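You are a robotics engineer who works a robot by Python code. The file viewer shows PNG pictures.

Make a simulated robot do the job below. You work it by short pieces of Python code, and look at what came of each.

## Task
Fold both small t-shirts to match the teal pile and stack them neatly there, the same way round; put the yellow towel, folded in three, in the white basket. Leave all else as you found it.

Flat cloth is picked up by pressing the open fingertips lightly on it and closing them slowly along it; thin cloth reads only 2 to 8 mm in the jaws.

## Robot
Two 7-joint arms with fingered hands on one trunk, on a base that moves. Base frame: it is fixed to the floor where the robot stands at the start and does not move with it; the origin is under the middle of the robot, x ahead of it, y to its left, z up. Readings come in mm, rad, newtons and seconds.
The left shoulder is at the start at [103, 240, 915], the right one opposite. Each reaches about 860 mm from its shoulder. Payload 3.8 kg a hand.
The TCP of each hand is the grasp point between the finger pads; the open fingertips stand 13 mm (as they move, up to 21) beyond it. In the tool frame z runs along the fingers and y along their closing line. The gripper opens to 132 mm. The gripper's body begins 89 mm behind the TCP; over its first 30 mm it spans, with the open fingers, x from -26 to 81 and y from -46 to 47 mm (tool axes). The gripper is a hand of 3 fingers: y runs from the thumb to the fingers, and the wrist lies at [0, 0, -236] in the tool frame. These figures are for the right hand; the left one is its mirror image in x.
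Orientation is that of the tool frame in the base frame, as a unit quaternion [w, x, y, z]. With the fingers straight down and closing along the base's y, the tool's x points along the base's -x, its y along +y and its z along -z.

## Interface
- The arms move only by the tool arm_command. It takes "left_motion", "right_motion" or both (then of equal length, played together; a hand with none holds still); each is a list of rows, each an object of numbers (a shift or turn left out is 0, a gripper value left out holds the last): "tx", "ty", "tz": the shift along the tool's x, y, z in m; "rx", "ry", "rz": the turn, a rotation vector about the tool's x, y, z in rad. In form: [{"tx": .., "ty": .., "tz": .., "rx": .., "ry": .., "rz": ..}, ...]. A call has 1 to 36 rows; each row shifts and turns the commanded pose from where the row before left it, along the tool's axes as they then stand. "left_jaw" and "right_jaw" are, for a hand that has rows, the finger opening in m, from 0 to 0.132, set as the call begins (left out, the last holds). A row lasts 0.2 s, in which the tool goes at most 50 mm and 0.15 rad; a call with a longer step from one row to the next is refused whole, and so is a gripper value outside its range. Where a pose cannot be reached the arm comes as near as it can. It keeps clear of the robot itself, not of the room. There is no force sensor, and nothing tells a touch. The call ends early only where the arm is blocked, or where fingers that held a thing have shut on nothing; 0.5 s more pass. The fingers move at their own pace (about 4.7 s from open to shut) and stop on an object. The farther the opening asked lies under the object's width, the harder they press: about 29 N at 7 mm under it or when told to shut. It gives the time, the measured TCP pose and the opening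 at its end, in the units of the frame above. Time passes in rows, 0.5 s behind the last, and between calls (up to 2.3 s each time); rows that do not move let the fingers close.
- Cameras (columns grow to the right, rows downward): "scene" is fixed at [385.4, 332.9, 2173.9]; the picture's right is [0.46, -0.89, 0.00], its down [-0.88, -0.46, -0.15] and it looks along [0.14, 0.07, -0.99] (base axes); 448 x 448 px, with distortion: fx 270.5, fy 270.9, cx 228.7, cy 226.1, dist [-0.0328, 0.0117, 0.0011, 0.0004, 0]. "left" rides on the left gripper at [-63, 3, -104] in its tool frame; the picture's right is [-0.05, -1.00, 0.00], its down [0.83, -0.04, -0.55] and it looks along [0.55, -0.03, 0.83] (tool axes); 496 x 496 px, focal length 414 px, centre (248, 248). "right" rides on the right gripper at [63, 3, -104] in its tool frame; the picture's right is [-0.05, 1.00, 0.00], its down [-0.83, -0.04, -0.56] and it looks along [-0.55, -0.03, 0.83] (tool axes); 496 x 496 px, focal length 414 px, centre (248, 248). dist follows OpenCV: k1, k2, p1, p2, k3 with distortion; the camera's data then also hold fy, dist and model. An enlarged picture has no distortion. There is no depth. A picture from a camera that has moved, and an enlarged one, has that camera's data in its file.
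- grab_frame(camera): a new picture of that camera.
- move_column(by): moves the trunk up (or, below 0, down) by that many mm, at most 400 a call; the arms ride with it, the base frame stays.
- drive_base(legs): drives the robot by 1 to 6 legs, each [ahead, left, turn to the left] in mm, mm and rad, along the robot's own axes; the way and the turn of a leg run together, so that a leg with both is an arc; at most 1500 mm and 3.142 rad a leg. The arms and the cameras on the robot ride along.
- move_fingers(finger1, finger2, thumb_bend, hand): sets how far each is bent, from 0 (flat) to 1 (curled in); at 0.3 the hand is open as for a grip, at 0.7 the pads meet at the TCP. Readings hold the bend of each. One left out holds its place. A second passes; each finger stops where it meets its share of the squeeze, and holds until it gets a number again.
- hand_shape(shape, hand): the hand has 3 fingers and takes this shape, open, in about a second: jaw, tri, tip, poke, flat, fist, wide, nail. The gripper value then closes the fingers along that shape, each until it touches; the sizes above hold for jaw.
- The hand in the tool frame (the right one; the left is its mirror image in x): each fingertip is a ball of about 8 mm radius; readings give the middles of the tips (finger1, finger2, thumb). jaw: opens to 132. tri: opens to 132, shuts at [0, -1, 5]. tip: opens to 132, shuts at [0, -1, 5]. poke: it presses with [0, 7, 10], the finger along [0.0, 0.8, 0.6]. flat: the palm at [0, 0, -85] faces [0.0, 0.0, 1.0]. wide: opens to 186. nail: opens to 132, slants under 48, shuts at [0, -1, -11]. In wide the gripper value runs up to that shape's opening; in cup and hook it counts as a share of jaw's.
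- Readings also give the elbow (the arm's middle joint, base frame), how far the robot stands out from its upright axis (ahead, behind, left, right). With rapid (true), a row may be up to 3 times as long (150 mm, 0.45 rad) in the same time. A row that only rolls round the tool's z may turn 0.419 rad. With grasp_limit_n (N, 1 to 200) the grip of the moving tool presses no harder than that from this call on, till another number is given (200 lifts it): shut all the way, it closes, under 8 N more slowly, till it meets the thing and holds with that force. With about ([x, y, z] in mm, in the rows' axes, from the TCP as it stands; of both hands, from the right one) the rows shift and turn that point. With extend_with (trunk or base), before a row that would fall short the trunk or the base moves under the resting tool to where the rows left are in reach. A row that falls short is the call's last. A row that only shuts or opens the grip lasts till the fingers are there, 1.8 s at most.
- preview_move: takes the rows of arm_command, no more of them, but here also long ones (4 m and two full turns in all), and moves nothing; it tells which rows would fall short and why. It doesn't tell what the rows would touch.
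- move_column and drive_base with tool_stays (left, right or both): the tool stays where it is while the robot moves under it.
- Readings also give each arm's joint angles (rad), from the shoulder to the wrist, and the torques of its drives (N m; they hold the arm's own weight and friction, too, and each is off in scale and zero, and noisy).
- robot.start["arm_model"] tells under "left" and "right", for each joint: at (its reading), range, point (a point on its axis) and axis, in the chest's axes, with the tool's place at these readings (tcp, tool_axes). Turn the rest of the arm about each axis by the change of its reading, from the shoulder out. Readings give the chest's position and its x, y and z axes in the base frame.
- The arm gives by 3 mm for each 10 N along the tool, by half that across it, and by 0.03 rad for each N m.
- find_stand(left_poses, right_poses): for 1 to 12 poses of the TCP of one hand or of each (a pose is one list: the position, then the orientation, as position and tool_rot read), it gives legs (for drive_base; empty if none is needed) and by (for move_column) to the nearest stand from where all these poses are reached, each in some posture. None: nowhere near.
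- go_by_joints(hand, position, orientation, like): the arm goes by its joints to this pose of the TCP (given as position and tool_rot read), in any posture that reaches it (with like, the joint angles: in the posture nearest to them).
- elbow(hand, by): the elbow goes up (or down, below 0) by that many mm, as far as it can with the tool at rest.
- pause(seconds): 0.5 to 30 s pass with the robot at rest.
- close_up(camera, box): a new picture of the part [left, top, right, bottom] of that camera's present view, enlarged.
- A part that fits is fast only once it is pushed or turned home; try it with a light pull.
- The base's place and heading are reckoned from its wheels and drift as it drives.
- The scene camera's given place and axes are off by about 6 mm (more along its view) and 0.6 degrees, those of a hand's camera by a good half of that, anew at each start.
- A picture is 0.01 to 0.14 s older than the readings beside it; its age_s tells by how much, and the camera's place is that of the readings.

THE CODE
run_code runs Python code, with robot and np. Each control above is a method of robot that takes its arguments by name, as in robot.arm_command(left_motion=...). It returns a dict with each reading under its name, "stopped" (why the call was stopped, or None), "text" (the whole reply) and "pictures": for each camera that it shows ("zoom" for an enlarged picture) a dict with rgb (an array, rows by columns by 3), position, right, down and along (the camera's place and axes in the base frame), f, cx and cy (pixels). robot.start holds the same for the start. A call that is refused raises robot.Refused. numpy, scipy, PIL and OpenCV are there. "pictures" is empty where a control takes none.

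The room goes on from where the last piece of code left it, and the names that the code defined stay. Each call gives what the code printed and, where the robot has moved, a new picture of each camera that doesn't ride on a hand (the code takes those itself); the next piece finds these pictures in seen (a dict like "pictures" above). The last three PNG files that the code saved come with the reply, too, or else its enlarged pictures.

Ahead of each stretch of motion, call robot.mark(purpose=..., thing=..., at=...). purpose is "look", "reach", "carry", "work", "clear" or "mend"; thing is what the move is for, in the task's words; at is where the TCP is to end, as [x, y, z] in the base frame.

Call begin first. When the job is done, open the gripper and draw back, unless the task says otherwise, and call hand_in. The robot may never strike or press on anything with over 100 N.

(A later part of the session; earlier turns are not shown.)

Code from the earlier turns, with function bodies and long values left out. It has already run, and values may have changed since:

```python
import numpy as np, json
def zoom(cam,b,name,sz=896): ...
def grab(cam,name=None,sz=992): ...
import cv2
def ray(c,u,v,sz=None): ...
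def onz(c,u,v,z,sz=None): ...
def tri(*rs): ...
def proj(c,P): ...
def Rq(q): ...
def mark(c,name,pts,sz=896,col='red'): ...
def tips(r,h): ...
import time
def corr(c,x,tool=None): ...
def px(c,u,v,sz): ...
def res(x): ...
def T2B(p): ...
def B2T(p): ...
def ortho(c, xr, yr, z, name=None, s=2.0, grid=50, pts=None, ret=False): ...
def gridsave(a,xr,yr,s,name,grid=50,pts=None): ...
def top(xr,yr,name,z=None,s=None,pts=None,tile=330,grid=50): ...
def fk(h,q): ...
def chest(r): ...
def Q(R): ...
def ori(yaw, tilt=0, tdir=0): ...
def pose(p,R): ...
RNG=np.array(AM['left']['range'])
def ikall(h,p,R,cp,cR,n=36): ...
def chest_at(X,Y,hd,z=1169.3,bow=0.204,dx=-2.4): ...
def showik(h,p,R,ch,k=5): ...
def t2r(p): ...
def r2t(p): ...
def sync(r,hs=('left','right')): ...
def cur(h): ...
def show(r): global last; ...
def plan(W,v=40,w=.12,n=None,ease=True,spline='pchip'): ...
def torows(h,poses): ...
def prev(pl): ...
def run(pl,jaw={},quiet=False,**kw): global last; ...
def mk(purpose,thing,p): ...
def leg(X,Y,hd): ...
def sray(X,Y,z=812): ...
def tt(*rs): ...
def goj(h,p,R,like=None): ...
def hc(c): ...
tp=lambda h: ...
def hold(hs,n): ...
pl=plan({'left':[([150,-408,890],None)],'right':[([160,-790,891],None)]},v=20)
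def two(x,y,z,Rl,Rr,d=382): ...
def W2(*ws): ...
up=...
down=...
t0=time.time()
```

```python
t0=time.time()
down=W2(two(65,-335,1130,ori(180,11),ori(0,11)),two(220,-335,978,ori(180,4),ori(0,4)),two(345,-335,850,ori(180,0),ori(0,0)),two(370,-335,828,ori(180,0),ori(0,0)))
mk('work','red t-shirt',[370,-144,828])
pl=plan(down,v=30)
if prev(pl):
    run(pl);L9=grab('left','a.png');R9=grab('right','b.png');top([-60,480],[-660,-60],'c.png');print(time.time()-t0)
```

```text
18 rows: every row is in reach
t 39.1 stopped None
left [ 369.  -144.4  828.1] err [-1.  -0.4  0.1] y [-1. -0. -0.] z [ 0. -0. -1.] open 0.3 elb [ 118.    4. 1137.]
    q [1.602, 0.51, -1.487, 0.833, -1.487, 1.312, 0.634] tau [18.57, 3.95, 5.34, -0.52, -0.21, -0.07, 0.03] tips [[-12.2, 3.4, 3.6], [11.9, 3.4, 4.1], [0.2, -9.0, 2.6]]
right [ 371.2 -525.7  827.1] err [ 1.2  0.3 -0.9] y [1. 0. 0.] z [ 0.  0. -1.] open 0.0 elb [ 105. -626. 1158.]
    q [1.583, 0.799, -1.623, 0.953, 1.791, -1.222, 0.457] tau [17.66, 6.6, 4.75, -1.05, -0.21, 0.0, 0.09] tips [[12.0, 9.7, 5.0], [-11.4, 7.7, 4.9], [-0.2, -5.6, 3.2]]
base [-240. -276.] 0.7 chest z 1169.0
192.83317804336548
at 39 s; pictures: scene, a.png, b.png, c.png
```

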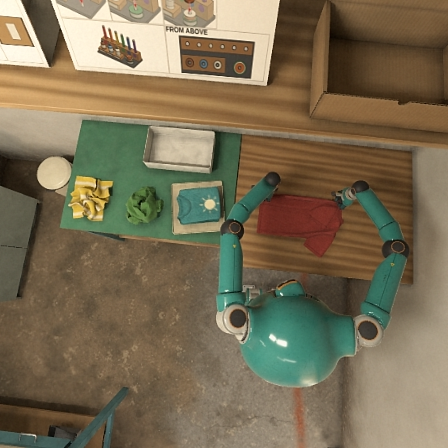

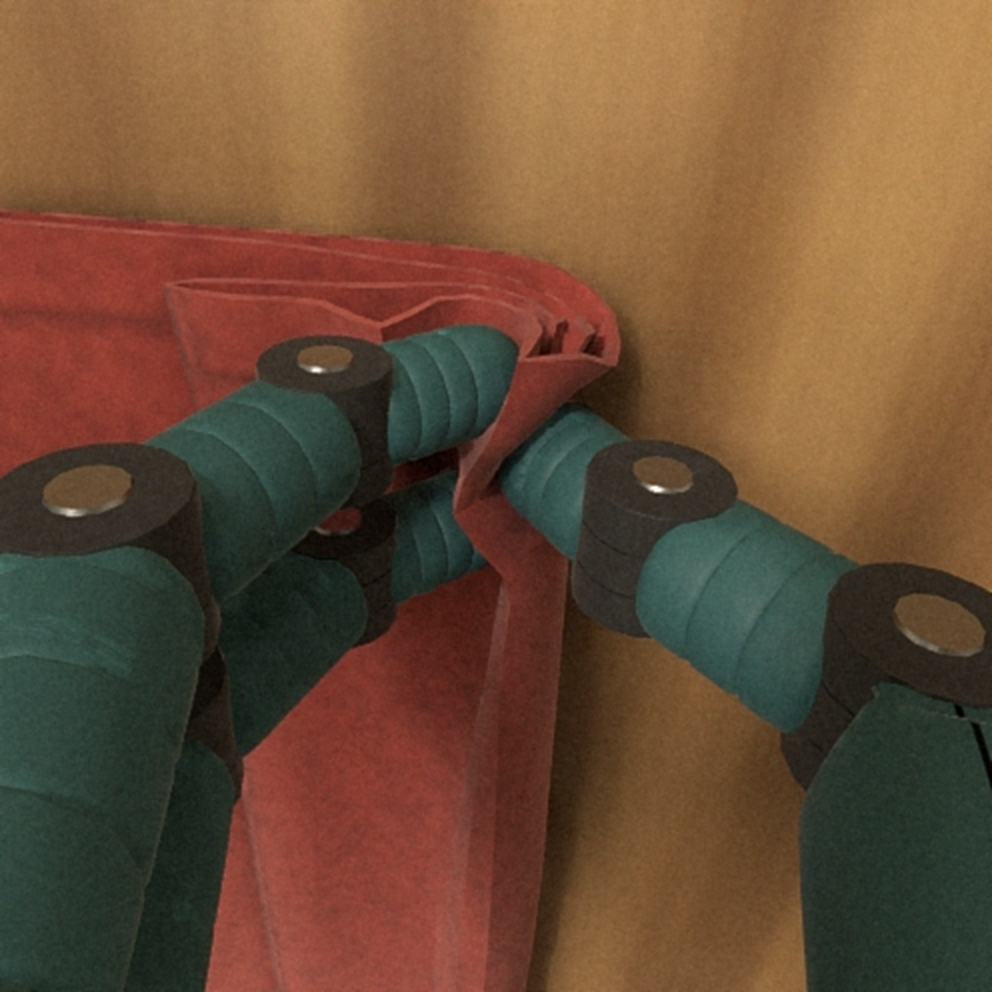

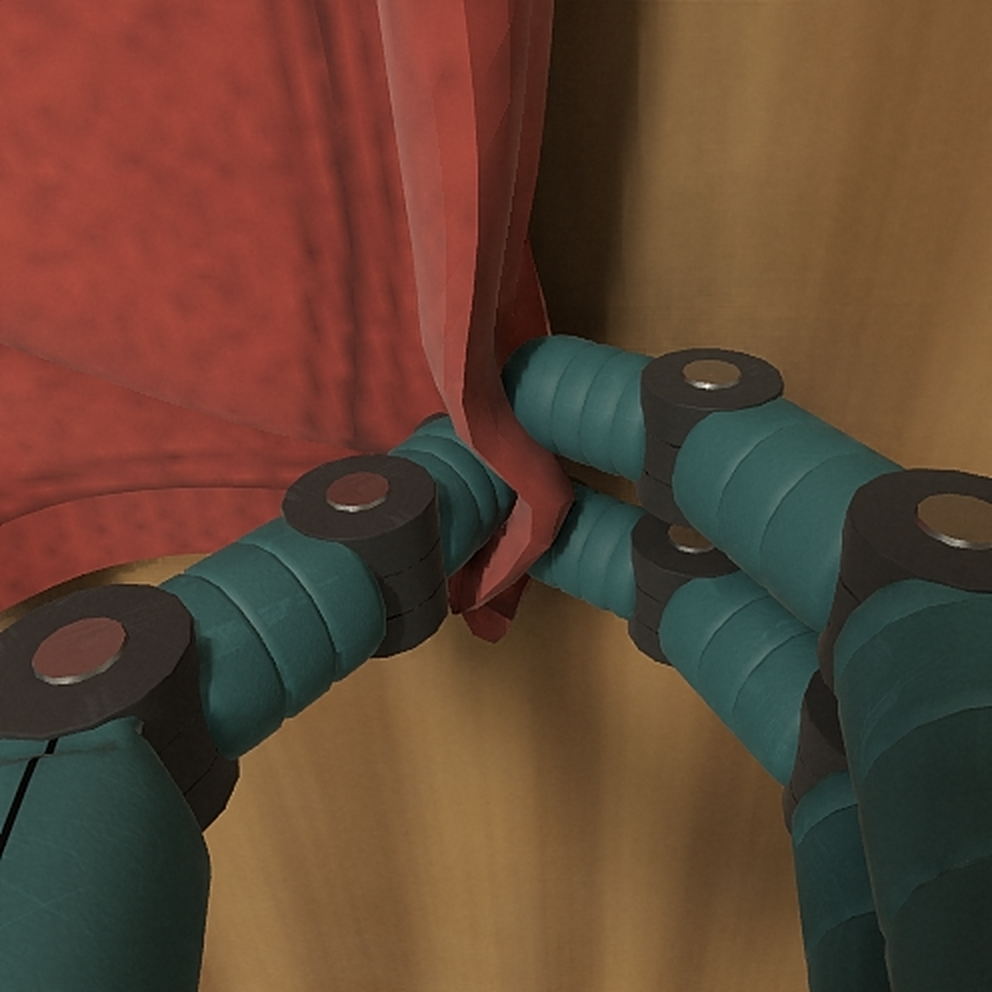

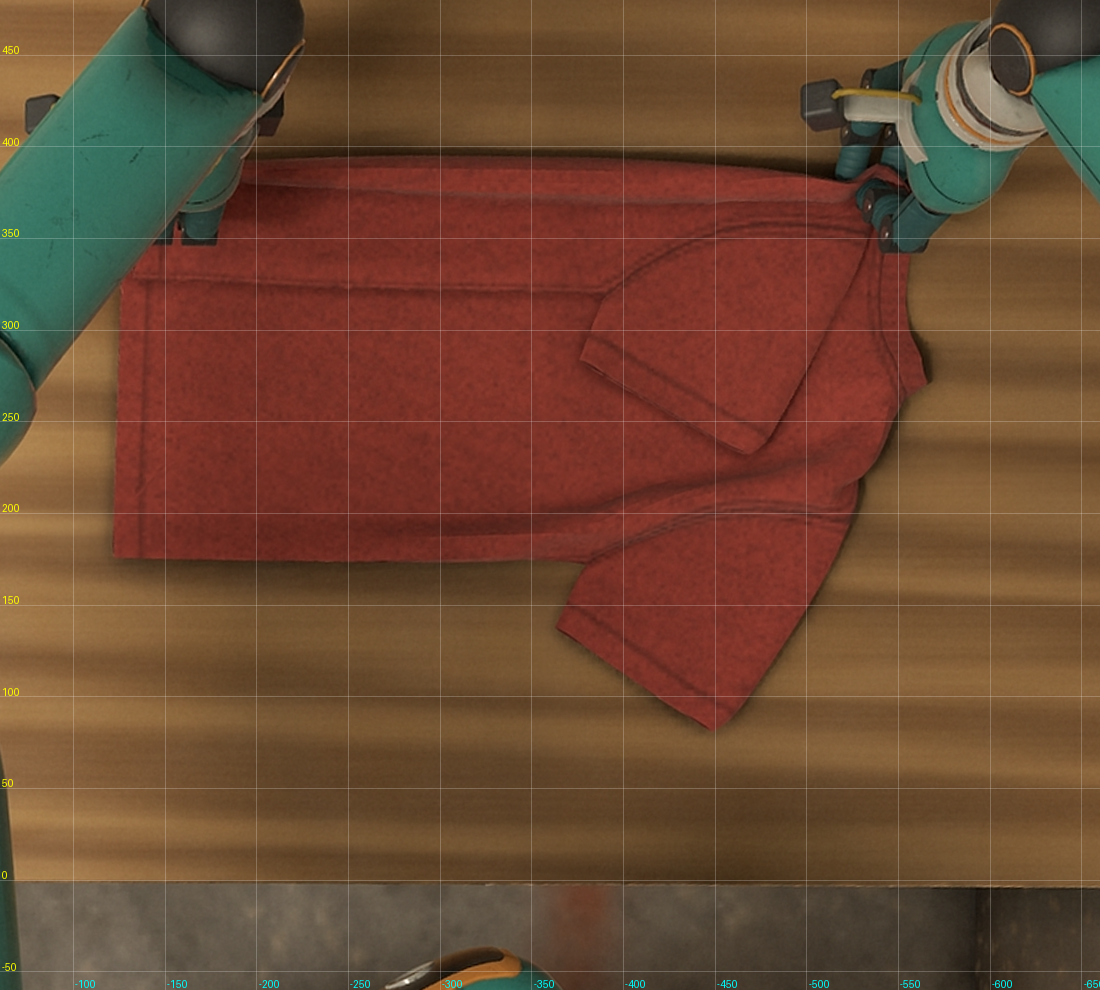

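```python
t0=time.time()
seq=[(374,826),(377,824),(378,824),(380,824),(386,824),(393,825),(399,828),(402,838),(400,858),(392,880)]
pl={h:[(np.array([x,cur(h)[0][1],z]),cur(h)[1]) for x,z in seq] for h in('left','right')}
mk('clear','red t-shirt',[392,-144,880])
if prev(pl):
    run(pl,jaw={'left':30,'right':30});L9=grab('left','a.png');R9=grab('right','b.png');top([-60,480],[-660,-60],'c.png');print(time.time()-t0)
```

```text
10 rows: every row is in reach
t 42.3 stopped None
left [ 391.8 -144.7  879.4] err [-0.2 -0.7 -0.6] y [-1. -0. -0.] z [ 0. -0. -1.] open 29.8 elb [ 122.  -20. 1160.]
    q [1.681, 0.463, -1.457, 0.672, -1.45, 1.407, 0.536] tau [18.49, 3.51, 4.86, -0.46, -0.03, -0.08, 0.03] tips [[-12.5, 23.0, 5.0], [12.1, 21.5, 5.6], [-0.7, -24.4, 4.1]]
right [ 392.6 -525.6  878.5] err [ 0.6  0.4 -1.5] y [ 1.  0. -0.] z [-0. -0. -1.] open 30.2 elb [ 113. -607. 1180.]
    q [1.667, 0.761, -1.625, 0.82, 1.848, -1.326, 0.377] tau [17.77, 5.73, 4.62, -1.39, -0.01, 0.07, 0.09] tips [[12.1, 23.3, 5.0], [-11.8, 23.4, 5.8], [0.0, -25.7, 3.8]]
base [-240. -276.] 0.7 chest z 1169.2
80.21497416496277
at 42 s; pictures: scene, a.png, b.png, c.png
```

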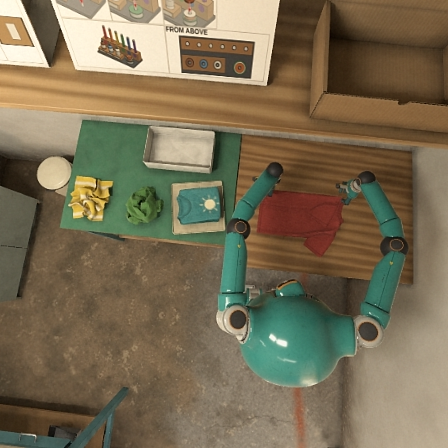

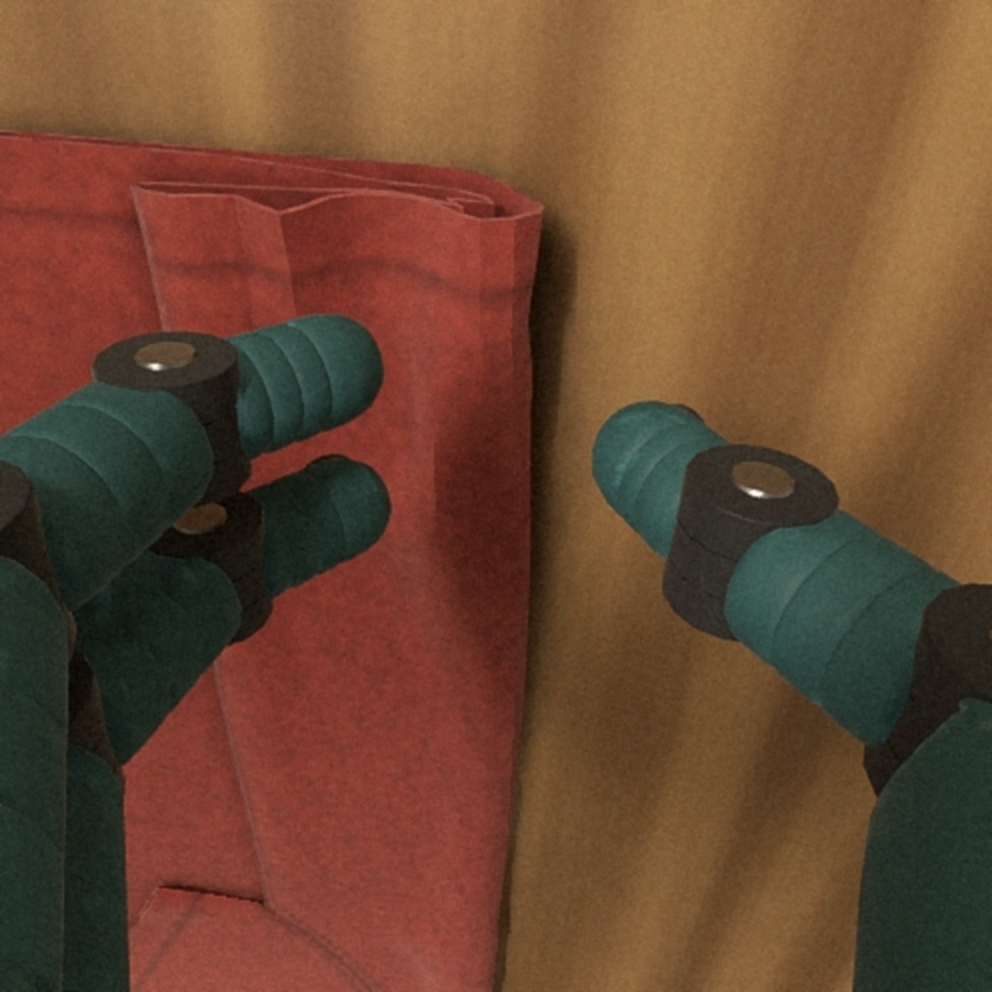

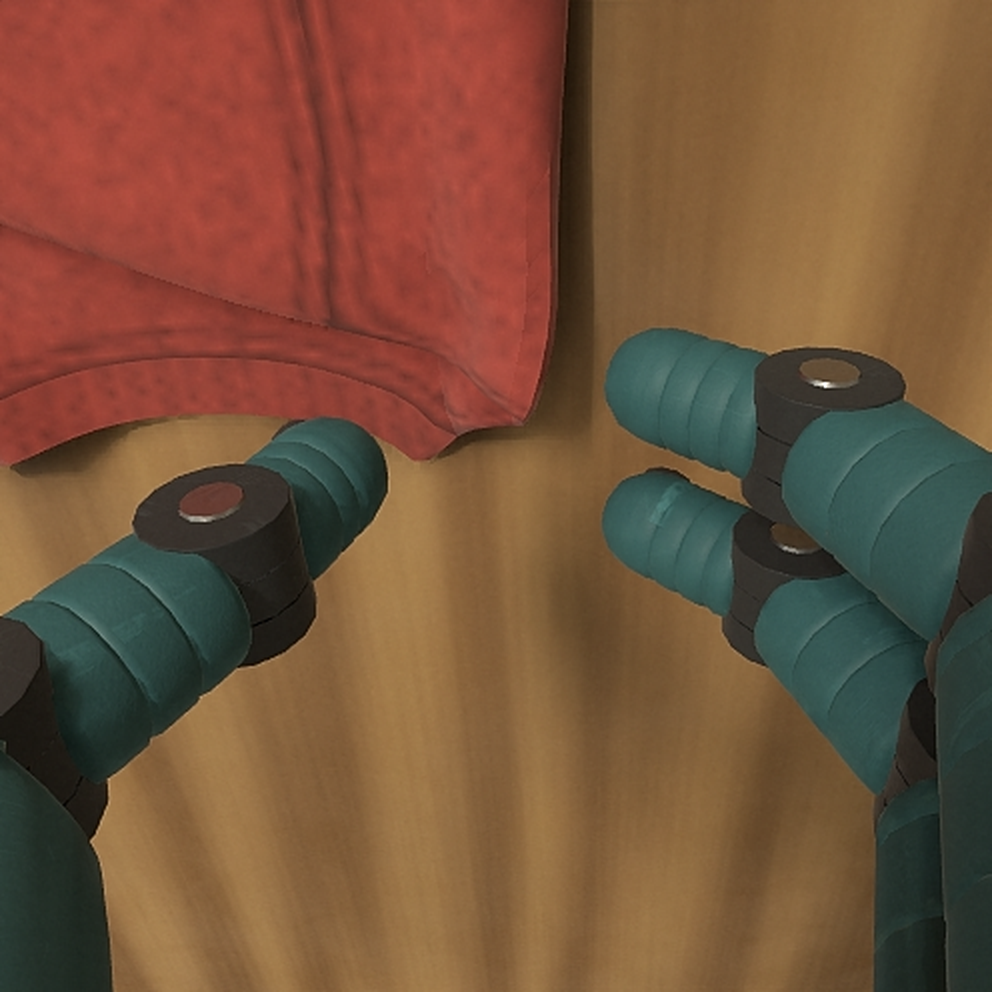

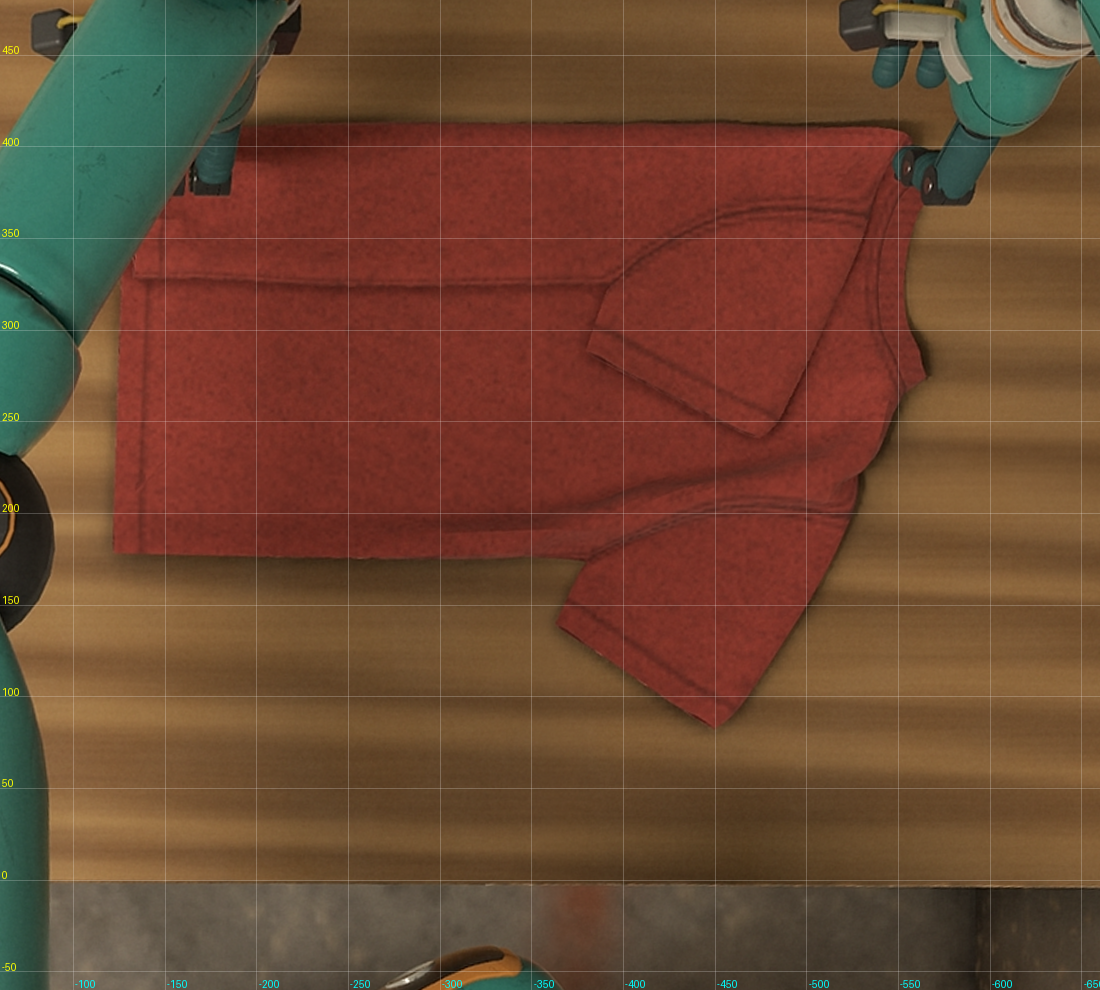

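```python
for c,pts in((L9,[(543,205),(528,500),(505,950),(131,186)]),(R9,[(523,423),(558,200),(566,20),(430,460),(333,322)])):
    print([B2T(onz(hc(c),u,v,808,992))[:2].round().tolist() for u,v in pts])
def track(h,poses,q,ch,pref=None):
    """follow poses (table frame) from posture q, keeping the joints away from their ends"""
    cp,cR=ch;out=[];q=np.array(q,float);mid=RNG.mean(1);hw=(RNG[:,1]-RNG[:,0])/2
    for p,R in poses:
        pc=cR.T@(np.array(p)-cp);Rc=cR.T@R.as_matrix()
        for it in range(60):
            a,Ra,pts,ax=fk(h,q);e=np.r_[(pc-a)/300,cv2.Rodrigues(Rc@Ra.T)[0].ravel()]
            J=np.vstack([np.cross(ax,a-pts).T/300,ax.T]);Ji=J.T@np.linalg.inv(J@J.T+.002*np.eye(6))
            g=-((q-mid)/hw)**7*.05
            dq=Ji@e+(np.eye(7)-np.linalg.pinv(J)@J)@g;dq*=min(1,.3/max(np.abs(dq).max(),1e-9));q=np.clip(q+dq,RNG[:,0],RNG[:,1])
        out.append((q.copy(),np.linalg.norm(e[:3])*300,np.linalg.norm(e[3:]),cp+cR@pts[3]))
    return out
def pair(c,a,z,d=138): 
    u=np.array([np.cos(np.radians(a)),np.sin(np.radians(a)),0]);c=np.array([c[0],c[1],z]);return c+u*d/2,c-u*d/2
ch0=chest_at(-240,-276,0)
for yl,yr in((270,90),(90,90)):
  print('start yaws',yl,yr)
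  PL=[];PR=[]
  for a,c,z in[(0,(150,-340),818),(0,(150,-330),1000),(-45,(170,-300),1080),(-90,(190,-276),1100),(-120,(190,-276),1100),(-140,(190,-276),1000),(-170,(190,-276),900)]:
    pr,pl_=pair(c,a,z);PL.append((pl_,ori(yl+a)));PR.append((pr,ori(yr+a)))
  for h,P,q in(('left',PL,[1.8,.3,-1.5,1.6,-1.5,1.3,2.6 if yl==270 else 0]),('right',PR,[1.6,.8,-1.6,1.4,1.8,-1.2,-.5])):
    for q_,e,er,el in track(h,P,q,ch0): print(h,q_.round(2),round(e),round(er,2),el.round())
```

```text
[[401.0, -126.0], [403.0, -199.0], [410.0, -418.0], [317.0, -126.0]]
[[397.0, -557.0], [405.0, -506.0], [407.0, -474.0], [374.0, -566.0], [355.0, -530.0]]
start yaws 270 90
left [ 0.99  0.12 -0.93  1.8  -2.36  2.01  3.  ] 1 0.02 [ 27. -67. 946.]
left [ 1.52  0.3  -0.87  1.91 -1.69  2.01  3.  ] 2 0.38 [ 117.  -61. 1112.]
left [ 1.98  0.8  -1.23  1.92 -1.22  1.62  2.36] 0 0.0 [  95.   46. 1291.]
left [ 2.06  0.9  -1.36  1.73 -1.17  1.61  1.28] 0 0.0 [  78.   69. 1313.]
left [ 2.11  0.84 -1.47  1.57 -1.15  1.57  0.64] 0 0.0 [  82.   46. 1323.]
left [ 1.97  0.75 -1.55  1.56 -1.28  1.41  0.31] 0 0.0 [ 104.   31. 1275.]
left [ 1.82  0.57 -1.59  1.41 -1.41  1.3  -0.21] 0 0.0 [ 122.   -8. 1211.]
right [ 1.66  0.69 -1.65  1.63  1.54 -1.18 -0.28] 0 0.0 [ 114. -595. 1169.]
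right [ 1.94  0.8  -1.5   1.68  1.83 -1.43 -0.32] 0 0.0 [ 100. -602. 1271.]
right [ 2.1   0.88 -1.51  1.64  1.99 -1.52  0.39] 0 0.0 [  78. -613. 1321.]
right [ 2.18  0.92 -1.54  1.73  2.06 -1.5   1.23] 0 0.0 [  65. -616. 1344.]
right [ 2.22  0.93 -1.54  1.85  2.08 -1.46  1.85] 0 0.0 [  58. -618. 1354.]
right [ 2.12  0.85 -1.66  1.98  1.91 -1.25  2.35] 0 0.0 [  82. -602. 1321.]
right [ 2.15  0.61 -1.94  1.96  1.82 -0.92  3.  ] 0 0.0 [ 101. -531. 1310.]
start yaws 90 90
left [ 1.74  0.36 -1.66  1.81 -1.7   1.21  0.26] 0 0.0 [ 124.  -65. 1163.]
left [ 2.04  0.55 -1.44  1.92 -1.3   1.37  0.19] 0 0.0 [ 109.  -37. 1287.]
left [ 2.1   0.83 -1.38  1.93 -1.15  1.51 -0.83] 0 0.0 [  82.   45. 1323.]
left [ 2.1   0.91 -1.42  1.73 -1.15  1.57 -1.88] 0 0.0 [  74.   68. 1323.]
left [ 2.08  0.83 -1.43  1.57 -1.17  1.6  -2.49] 0 0.0 [  85.   47. 1317.]
left [ 1.89  0.74 -1.42  1.56 -1.36  1.5  -2.81] 0 0.0 [ 109.   35. 1252.]
left [ 1.69  0.56 -1.4   1.41 -1.56  1.44 -3.  ] 0 0.34 [ 123.   -0. 1176.]
right [ 1.66  0.69 -1.65  1.63  1.54 -1.18 -0.28] 0 0.0 [ 114. -595. 1169.]
right [ 1.94  0.8  -1.5   1.68  1.83 -1.43 -0.32] 0 0.0 [ 100. -602. 1271.]
right [ 2.1   0.88 -1.51  1.64  1.99 -1.52  0.39] 0 0.0 [  78. -613. 1321.]
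right [ 2.18  0.92 -1.54  1.73  2.06 -1.5   1.23] 0 0.0 [  65. -616. 1344.]
right [ 2.22  0.93 -1.54  1.85  2.08 -1.46  1.85] 0 0.0 [  58. -618. 1354.]
right [ 2.12  0.85 -1.66  1.98  1.91 -1.25  2.35] 0 0.0 [  82. -602. 1321.]
right [ 2.15  0.61 -1.94  1.96  1.82 -0.92  3.  ] 0 0.0 [ 101. -531. 1310.]
at 42 s; pictures: none, as the robot has not moved
```

```python
t0=time.time()
mk('reach','red t-shirt',[384,-151,816])
pl=plan({'left':[([384,-151,826],None),([384,-151,815.5],None)],'right':[([385,-518,827],None),([385,-518,816.5],None)]},n=5)
run(pl,jaw={'left':37,'right':37});grab('left','a.png',496);grab('right','b.png',496);print(time.time()-t0)
```

```text
t 43.8 stopped None
left [ 381.9 -150.9  818.5] err [-2.1  0.1  3. ] y [-1. -0. -0.] z [ 0. -0. -1.] open 37.0 elb [ 118.  -31. 1126.]
    q [1.593, 0.394, -1.477, 0.614, -1.477, 1.318, 0.524] tau [14.11, 1.82, 3.19, -0.65, 0.0, -0.15, -0.09] tips [[-11.7, 24.7, 5.2], [12.1, 24.8, 5.7], [-0.1, -27.8, 4.2]]
right [ 385.4 -517.2  819.1] err [0.4 0.8 2.6] y [ 1.  0. -0.] z [-0.  0. -1.] open 36.5 elb [ 113. -595. 1144.]
    q [1.567, 0.693, -1.611, 0.766, 1.81, -1.248, 0.374] tau [14.01, 4.73, 3.09, -0.93, -0.08, 0.35, 0.05] tips [[12.5, 25.6, 5.1], [-12.2, 25.8, 5.6], [0.2, -27.5, 3.9]]
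base [-240. -276.] 0.7 chest z 1169.4
25.94305396080017
at 44 s; pictures: scene, a.png, b.png
```

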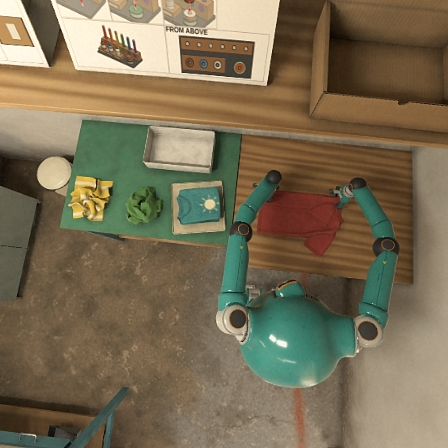

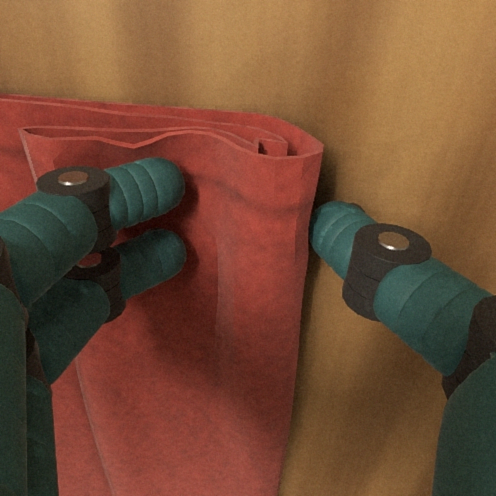

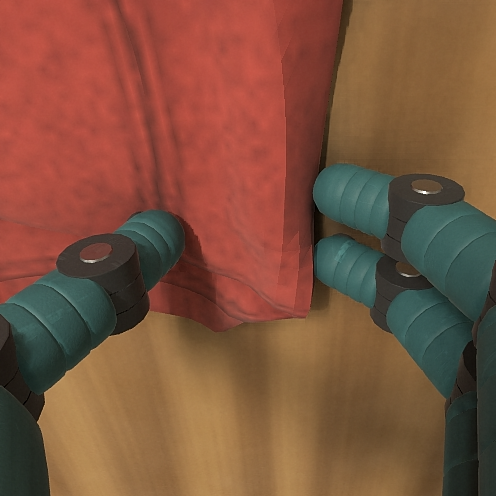

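```python
t0=time.time()
mk('work','red t-shirt',[384,-151,816])
run(hold(['left','right'],2),jaw={'left':0,'right':0});grab('left','a.png');grab('right','b.png');top([-20,480],[-640,-80],'c.png');print(time.time()-t0)
```

```text
t 46.1 stopped None
left [ 381.9 -151.6  818.4] err [-2.1 -0.6  2.9] y [-1. -0. -0.] z [ 0. -0. -1.] open 0.0 elb [ 119.  -30. 1126.]
    q [1.595, 0.401, -1.477, 0.627, -1.477, 1.316, 0.531] tau [14.84, 3.31, 3.04, -0.62, -0.33, -0.34, 0.03] tips [[-11.4, 11.4, 3.6], [12.6, 10.5, 5.6], [-0.1, -3.0, 2.9]]
right [ 384.7 -517.3  818.2] err [-0.3  0.7  1.7] y [ 1.    0.   -0.01] z [-0.01  0.   -1.  ] open 9.0 elb [ 114. -598. 1144.]
    q [1.569, 0.7, -1.611, 0.778, 1.808, -1.246, 0.38] tau [15.46, 6.5, 3.15, -0.66, -0.29, 0.62, 0.11] tips [[12.2, -1.2, 3.1], [-11.5, -2.0, 4.6], [-0.2, -19.4, 2.5]]
base [-240. -276.] 0.7 chest z 1169.1
187.5244107246399
at 48 s; pictures: scene, a.png, b.png, c.png
```

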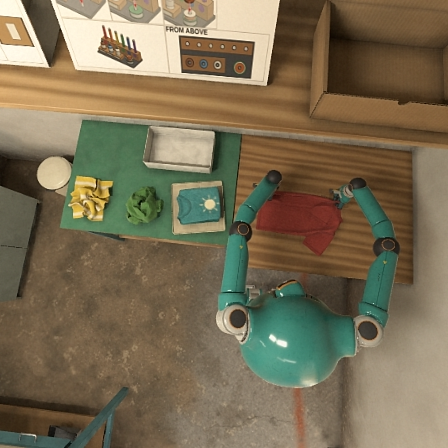

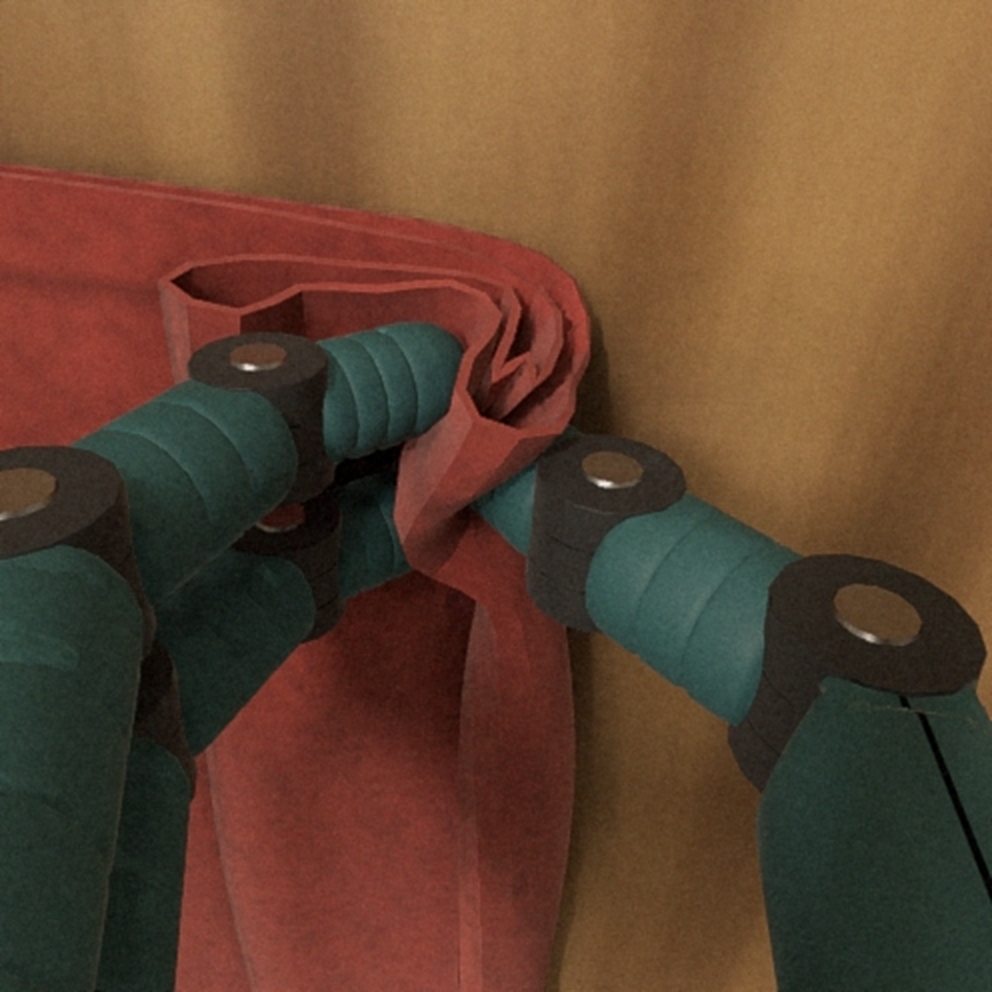

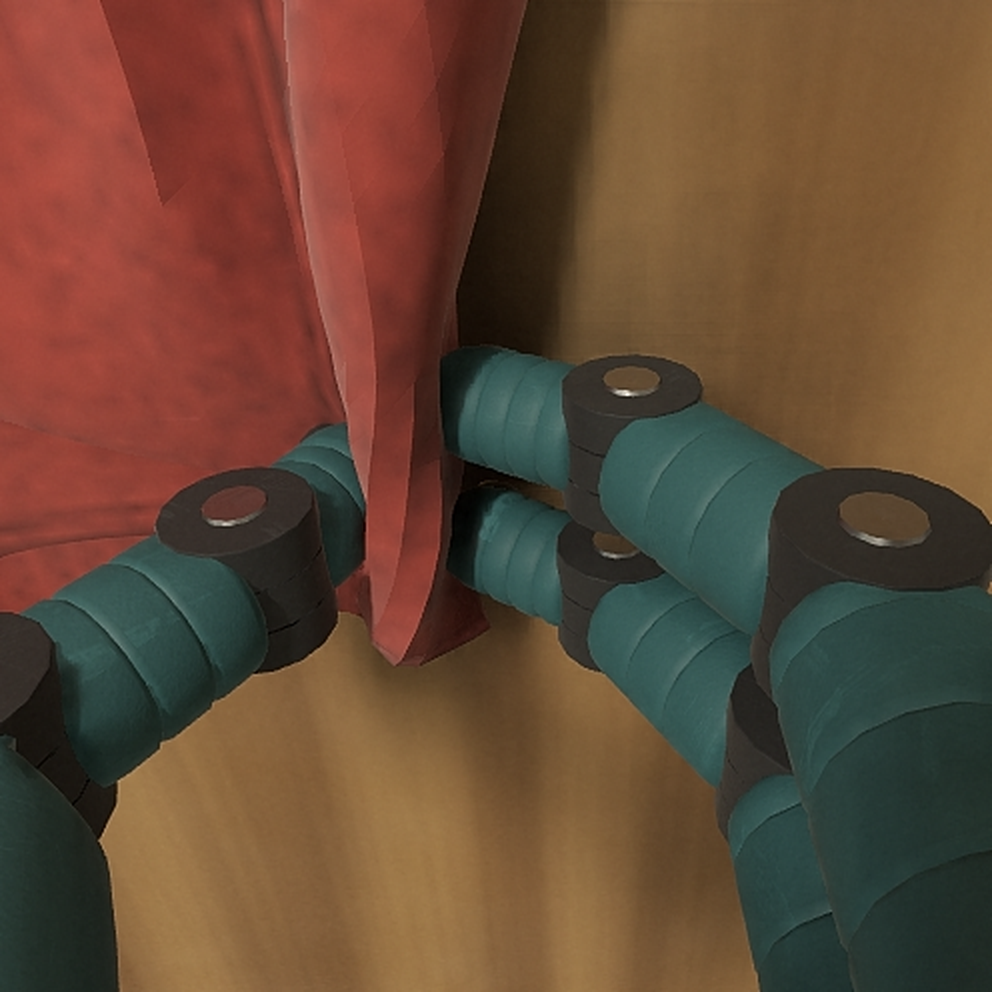

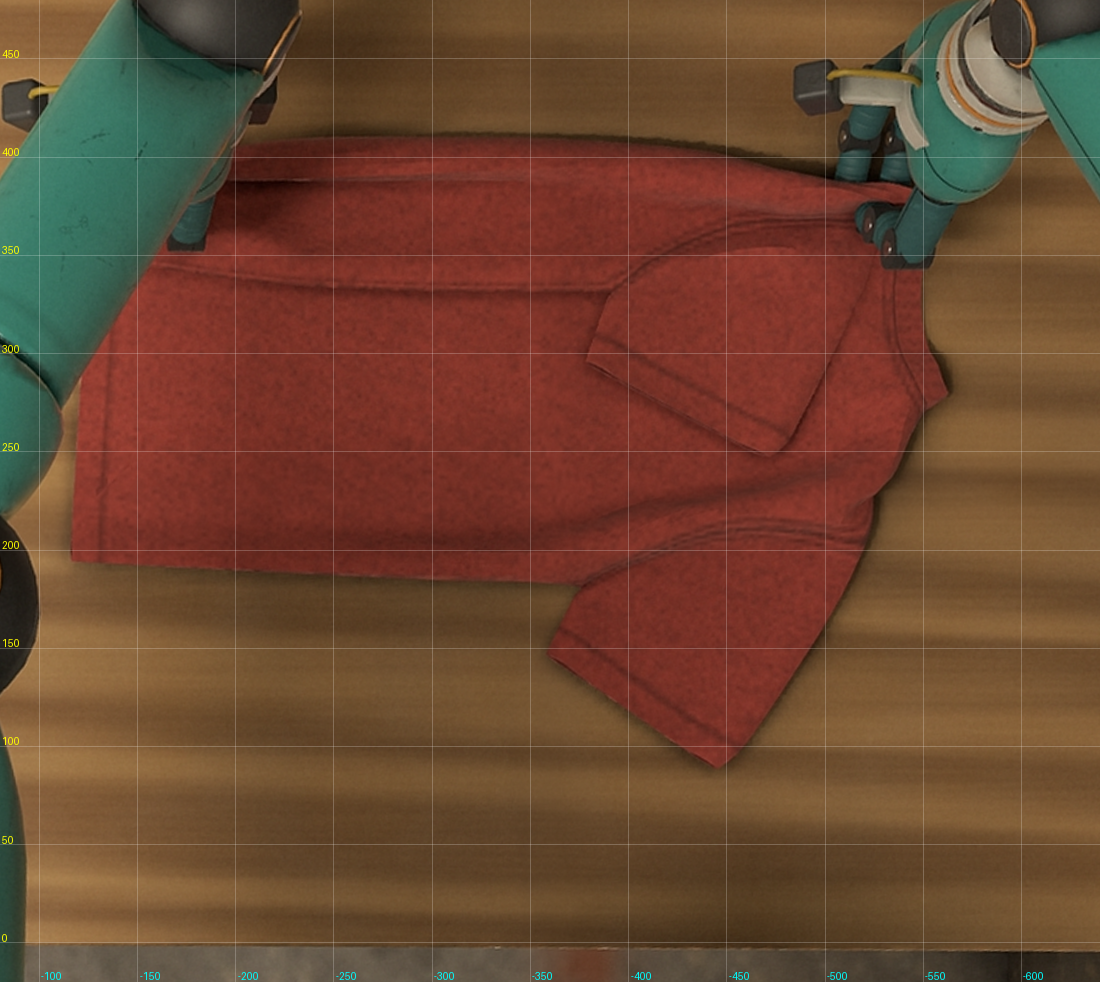

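```python
t0=time.time()
ws=[(374,374,856,0),(326,320,904,3),(250,238,924,7),(182,164,898,11),(143,123,852,14),(132,111,832,15)]
W={'left':[([a,-151,z],ori(180,t)) for a,b,z,t in ws],'right':[([b,-518,z],ori(0,t)) for a,b,z,t in ws]}
pl=plan(W,v=28);mk('work','red t-shirt',[132,-151,832])
if prev(pl):
    run(pl);grab('left','a.png');grab('right','b.png');top([-20,400],[-640,-80],'c.png',z=810);print(time.time()-t0)
```

```text
15 rows: every row is in reach
t 51.7 stopped None
left [ 131.7 -151.5  831.8] err [-0.3 -0.5 -0.2] y [-0.97 -0.   -0.26] z [ 0.26 -0.   -0.97] open 0.0 elb [  80.  128. 1168.]
    q [1.569, 0.922, -1.656, 2.255, -2.131, 1.271, 1.791] tau [12.66, 2.95, 6.71, 1.23, -0.12, 0.06, -0.08] tips [[-11.4, 11.4, 3.6], [12.6, 10.5, 5.6], [-0.1, -3.0, 2.9]]
right [ 111.7 -518.1  830.9] err [ 0.7 -0.1 -1.1] y [0.97 0.   0.25] z [ 0.25  0.   -0.97] open 8.0 elb [  -9. -770. 1210.]
    q [1.527, 1.391, -1.803, 2.419, 0.911, -1.061, 1.58] tau [9.65, 5.5, 4.65, 1.66, -0.08, -0.06, 0.04] tips [[12.2, -1.2, 3.1], [-12.3, -1.2, 4.0], [-0.2, -19.4, 2.5]]
base [-240. -276.] 0.7 chest z 1169.1
178.81313061714172
at 52 s; pictures: scene, a.png, b.png, c.png
```

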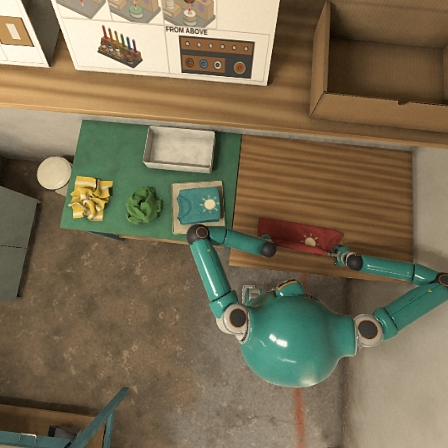

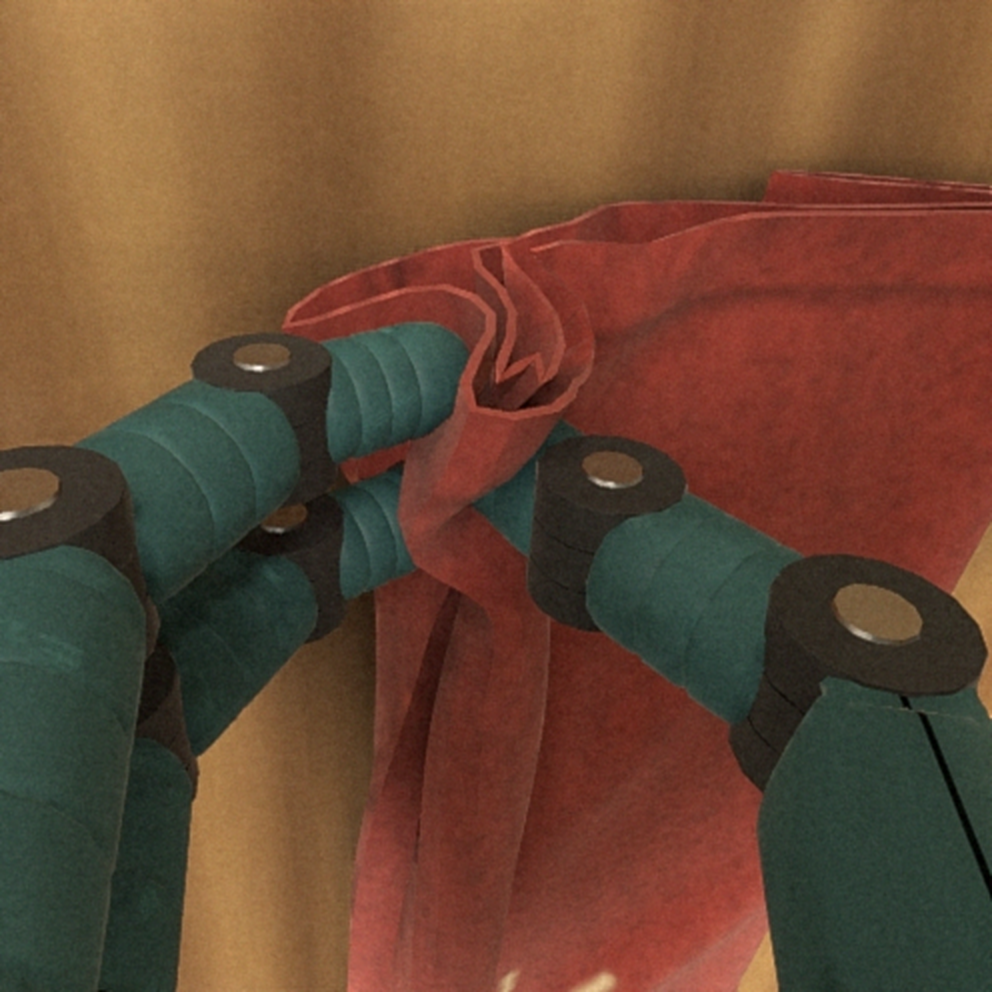

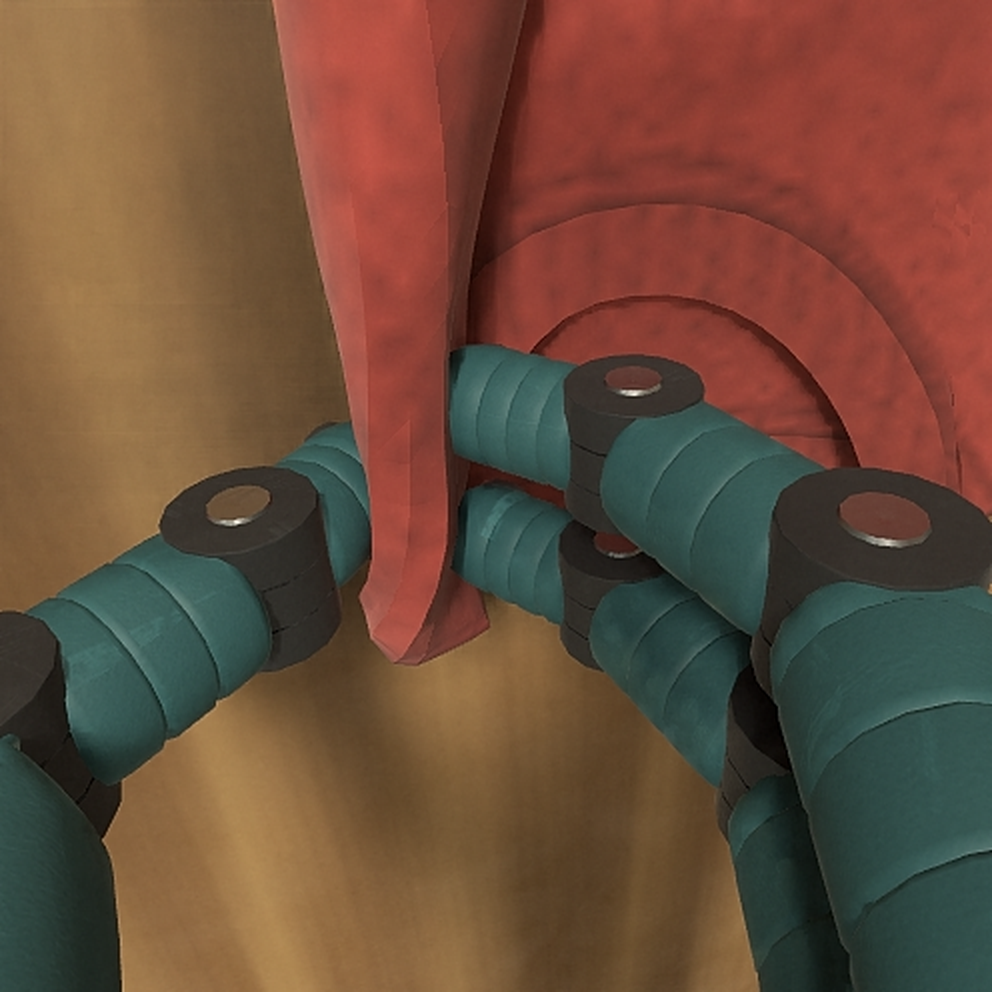

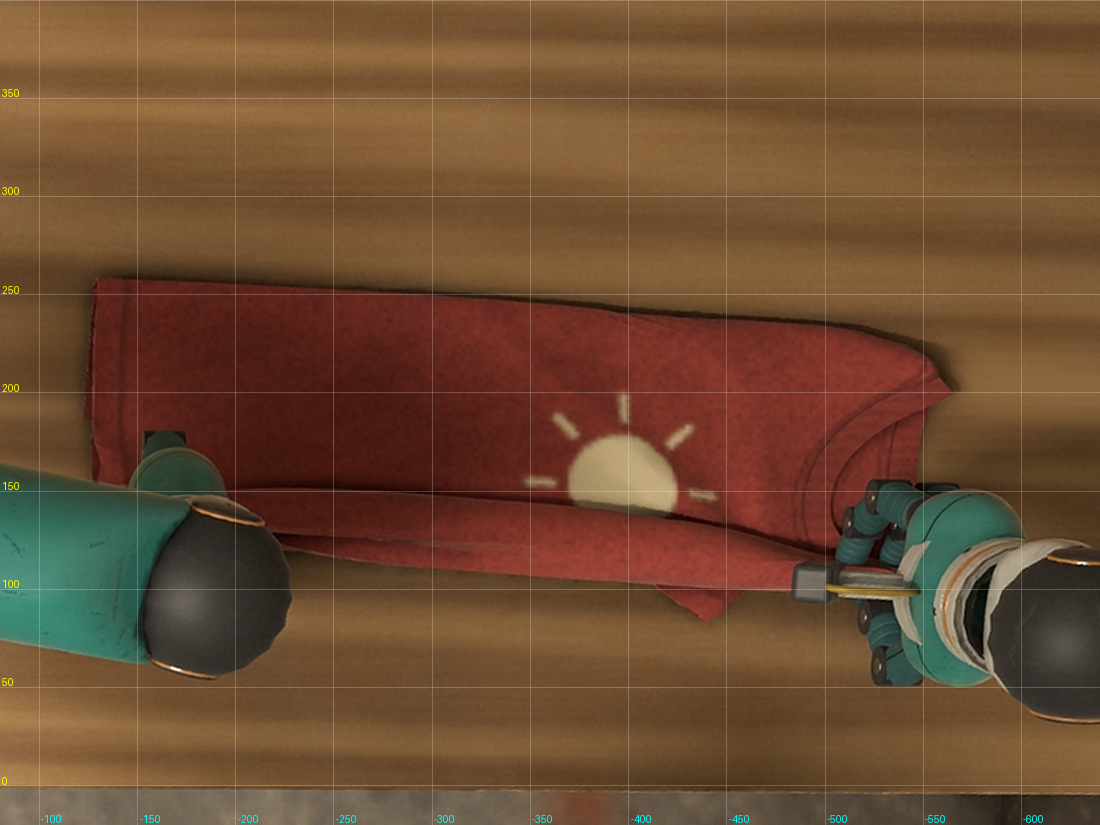

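```python
zl=zoom('left',[120,80,330,290],'a.png');zl2=zoom('left',[120,270,346,496],'b.png')
Lc=hc(grab('left'))
for z in(803,810,820): print(z,[B2T(onz(Lc,u,v,z,992))[:2].round().tolist() for u,v in[(285,322),(500,240),(775,173),(375,700),(352,950)]])
```

```text
803 [[104.0, -140.0], [139.0, -128.0], [186.0, -118.0], [116.0, -229.0], [106.0, -330.0]]
810 [[104.0, -137.0], [137.0, -126.0], [181.0, -116.0], [115.0, -221.0], [106.0, -317.0]]
820 [[104.0, -133.0], [134.0, -123.0], [175.0, -114.0], [114.0, -210.0], [106.0, -298.0]]
at 52 s; pictures: a.png, b.png
```

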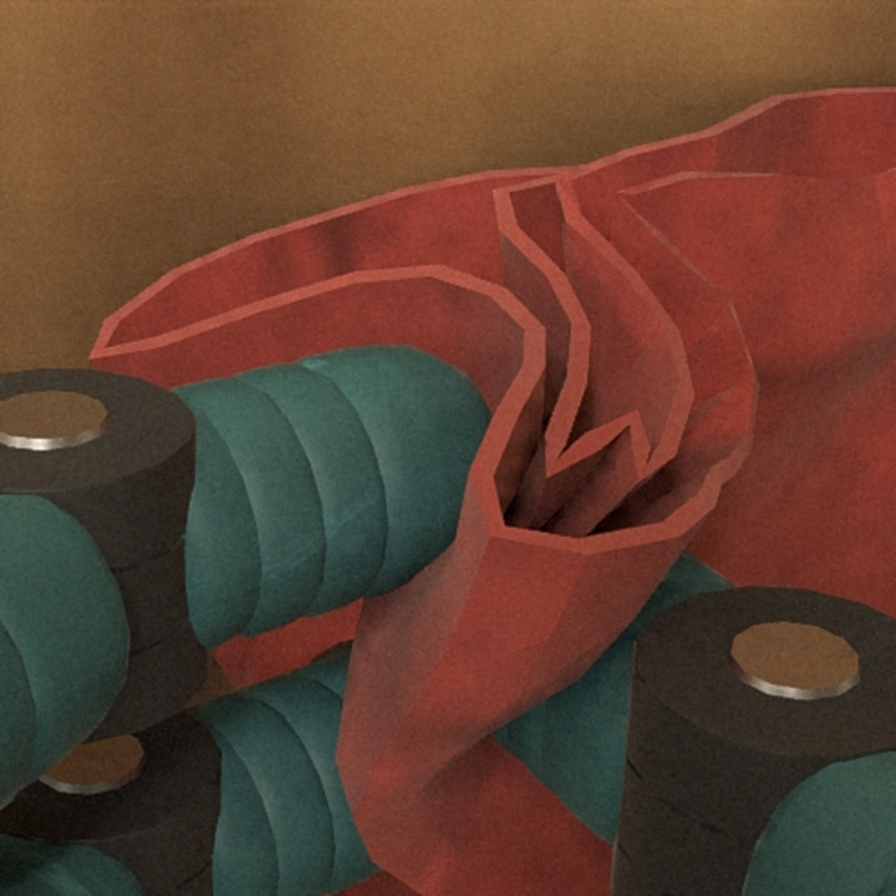

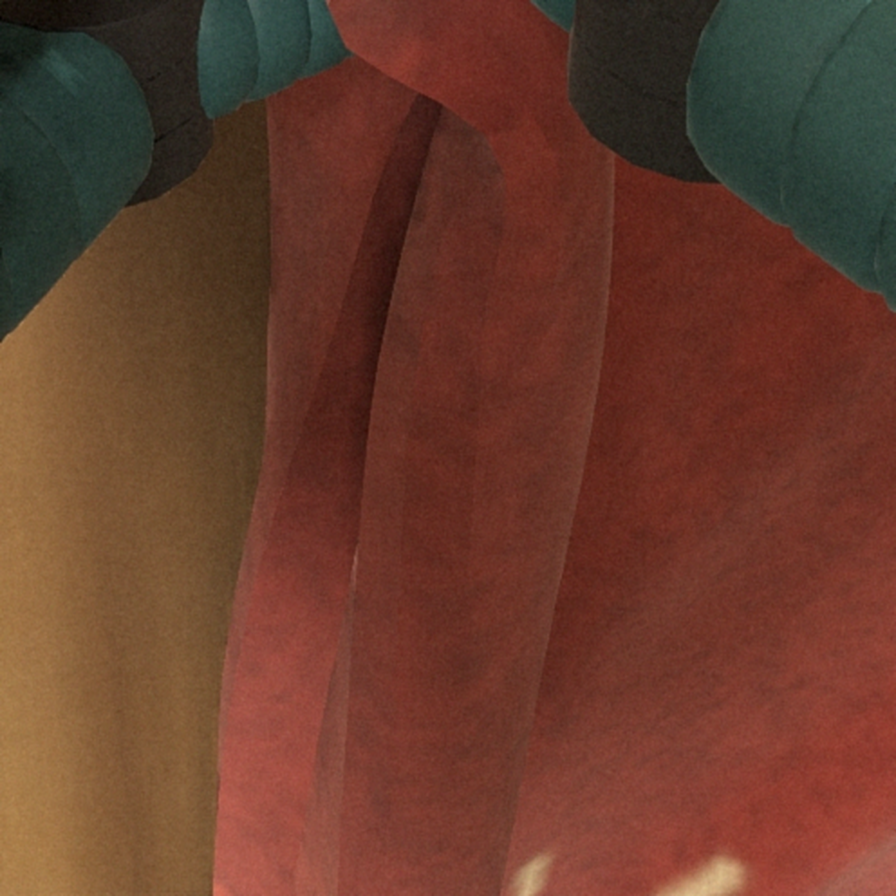

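```python
t0=time.time()
seq=[(0,831),(-1,830),(-3,830),(-7,830),(-14,830),(-22,830),(-31,830),(-40,832),(-46,842),(-46,865),(-40,890)]
pl={h:[(np.array([cur(h)[0][0]+x,cur(h)[0][1],z]),cur(h)[1]) for x,z in seq] for h in('left','right')}
mk('clear','red t-shirt',[92,-151,890])
if prev(pl):
    run(pl,jaw={'left':32,'right':32});grab('left','a.png');grab('right','b.png');top([-20,400],[-640,-80],'c.png',z=810);print(time.time()-t0)
```

```text
11 rows: right hand would fall short: row 8, 9, 10, 11 (row 8: joint 4 at its end (1 is at the shoulder); short by 7.0 mm and 0.0 rad; another posture of the arm reaches the last pose; with extend_with the robot looks for a place from which the rows are in reach)
at 52 s; pictures: scene
```

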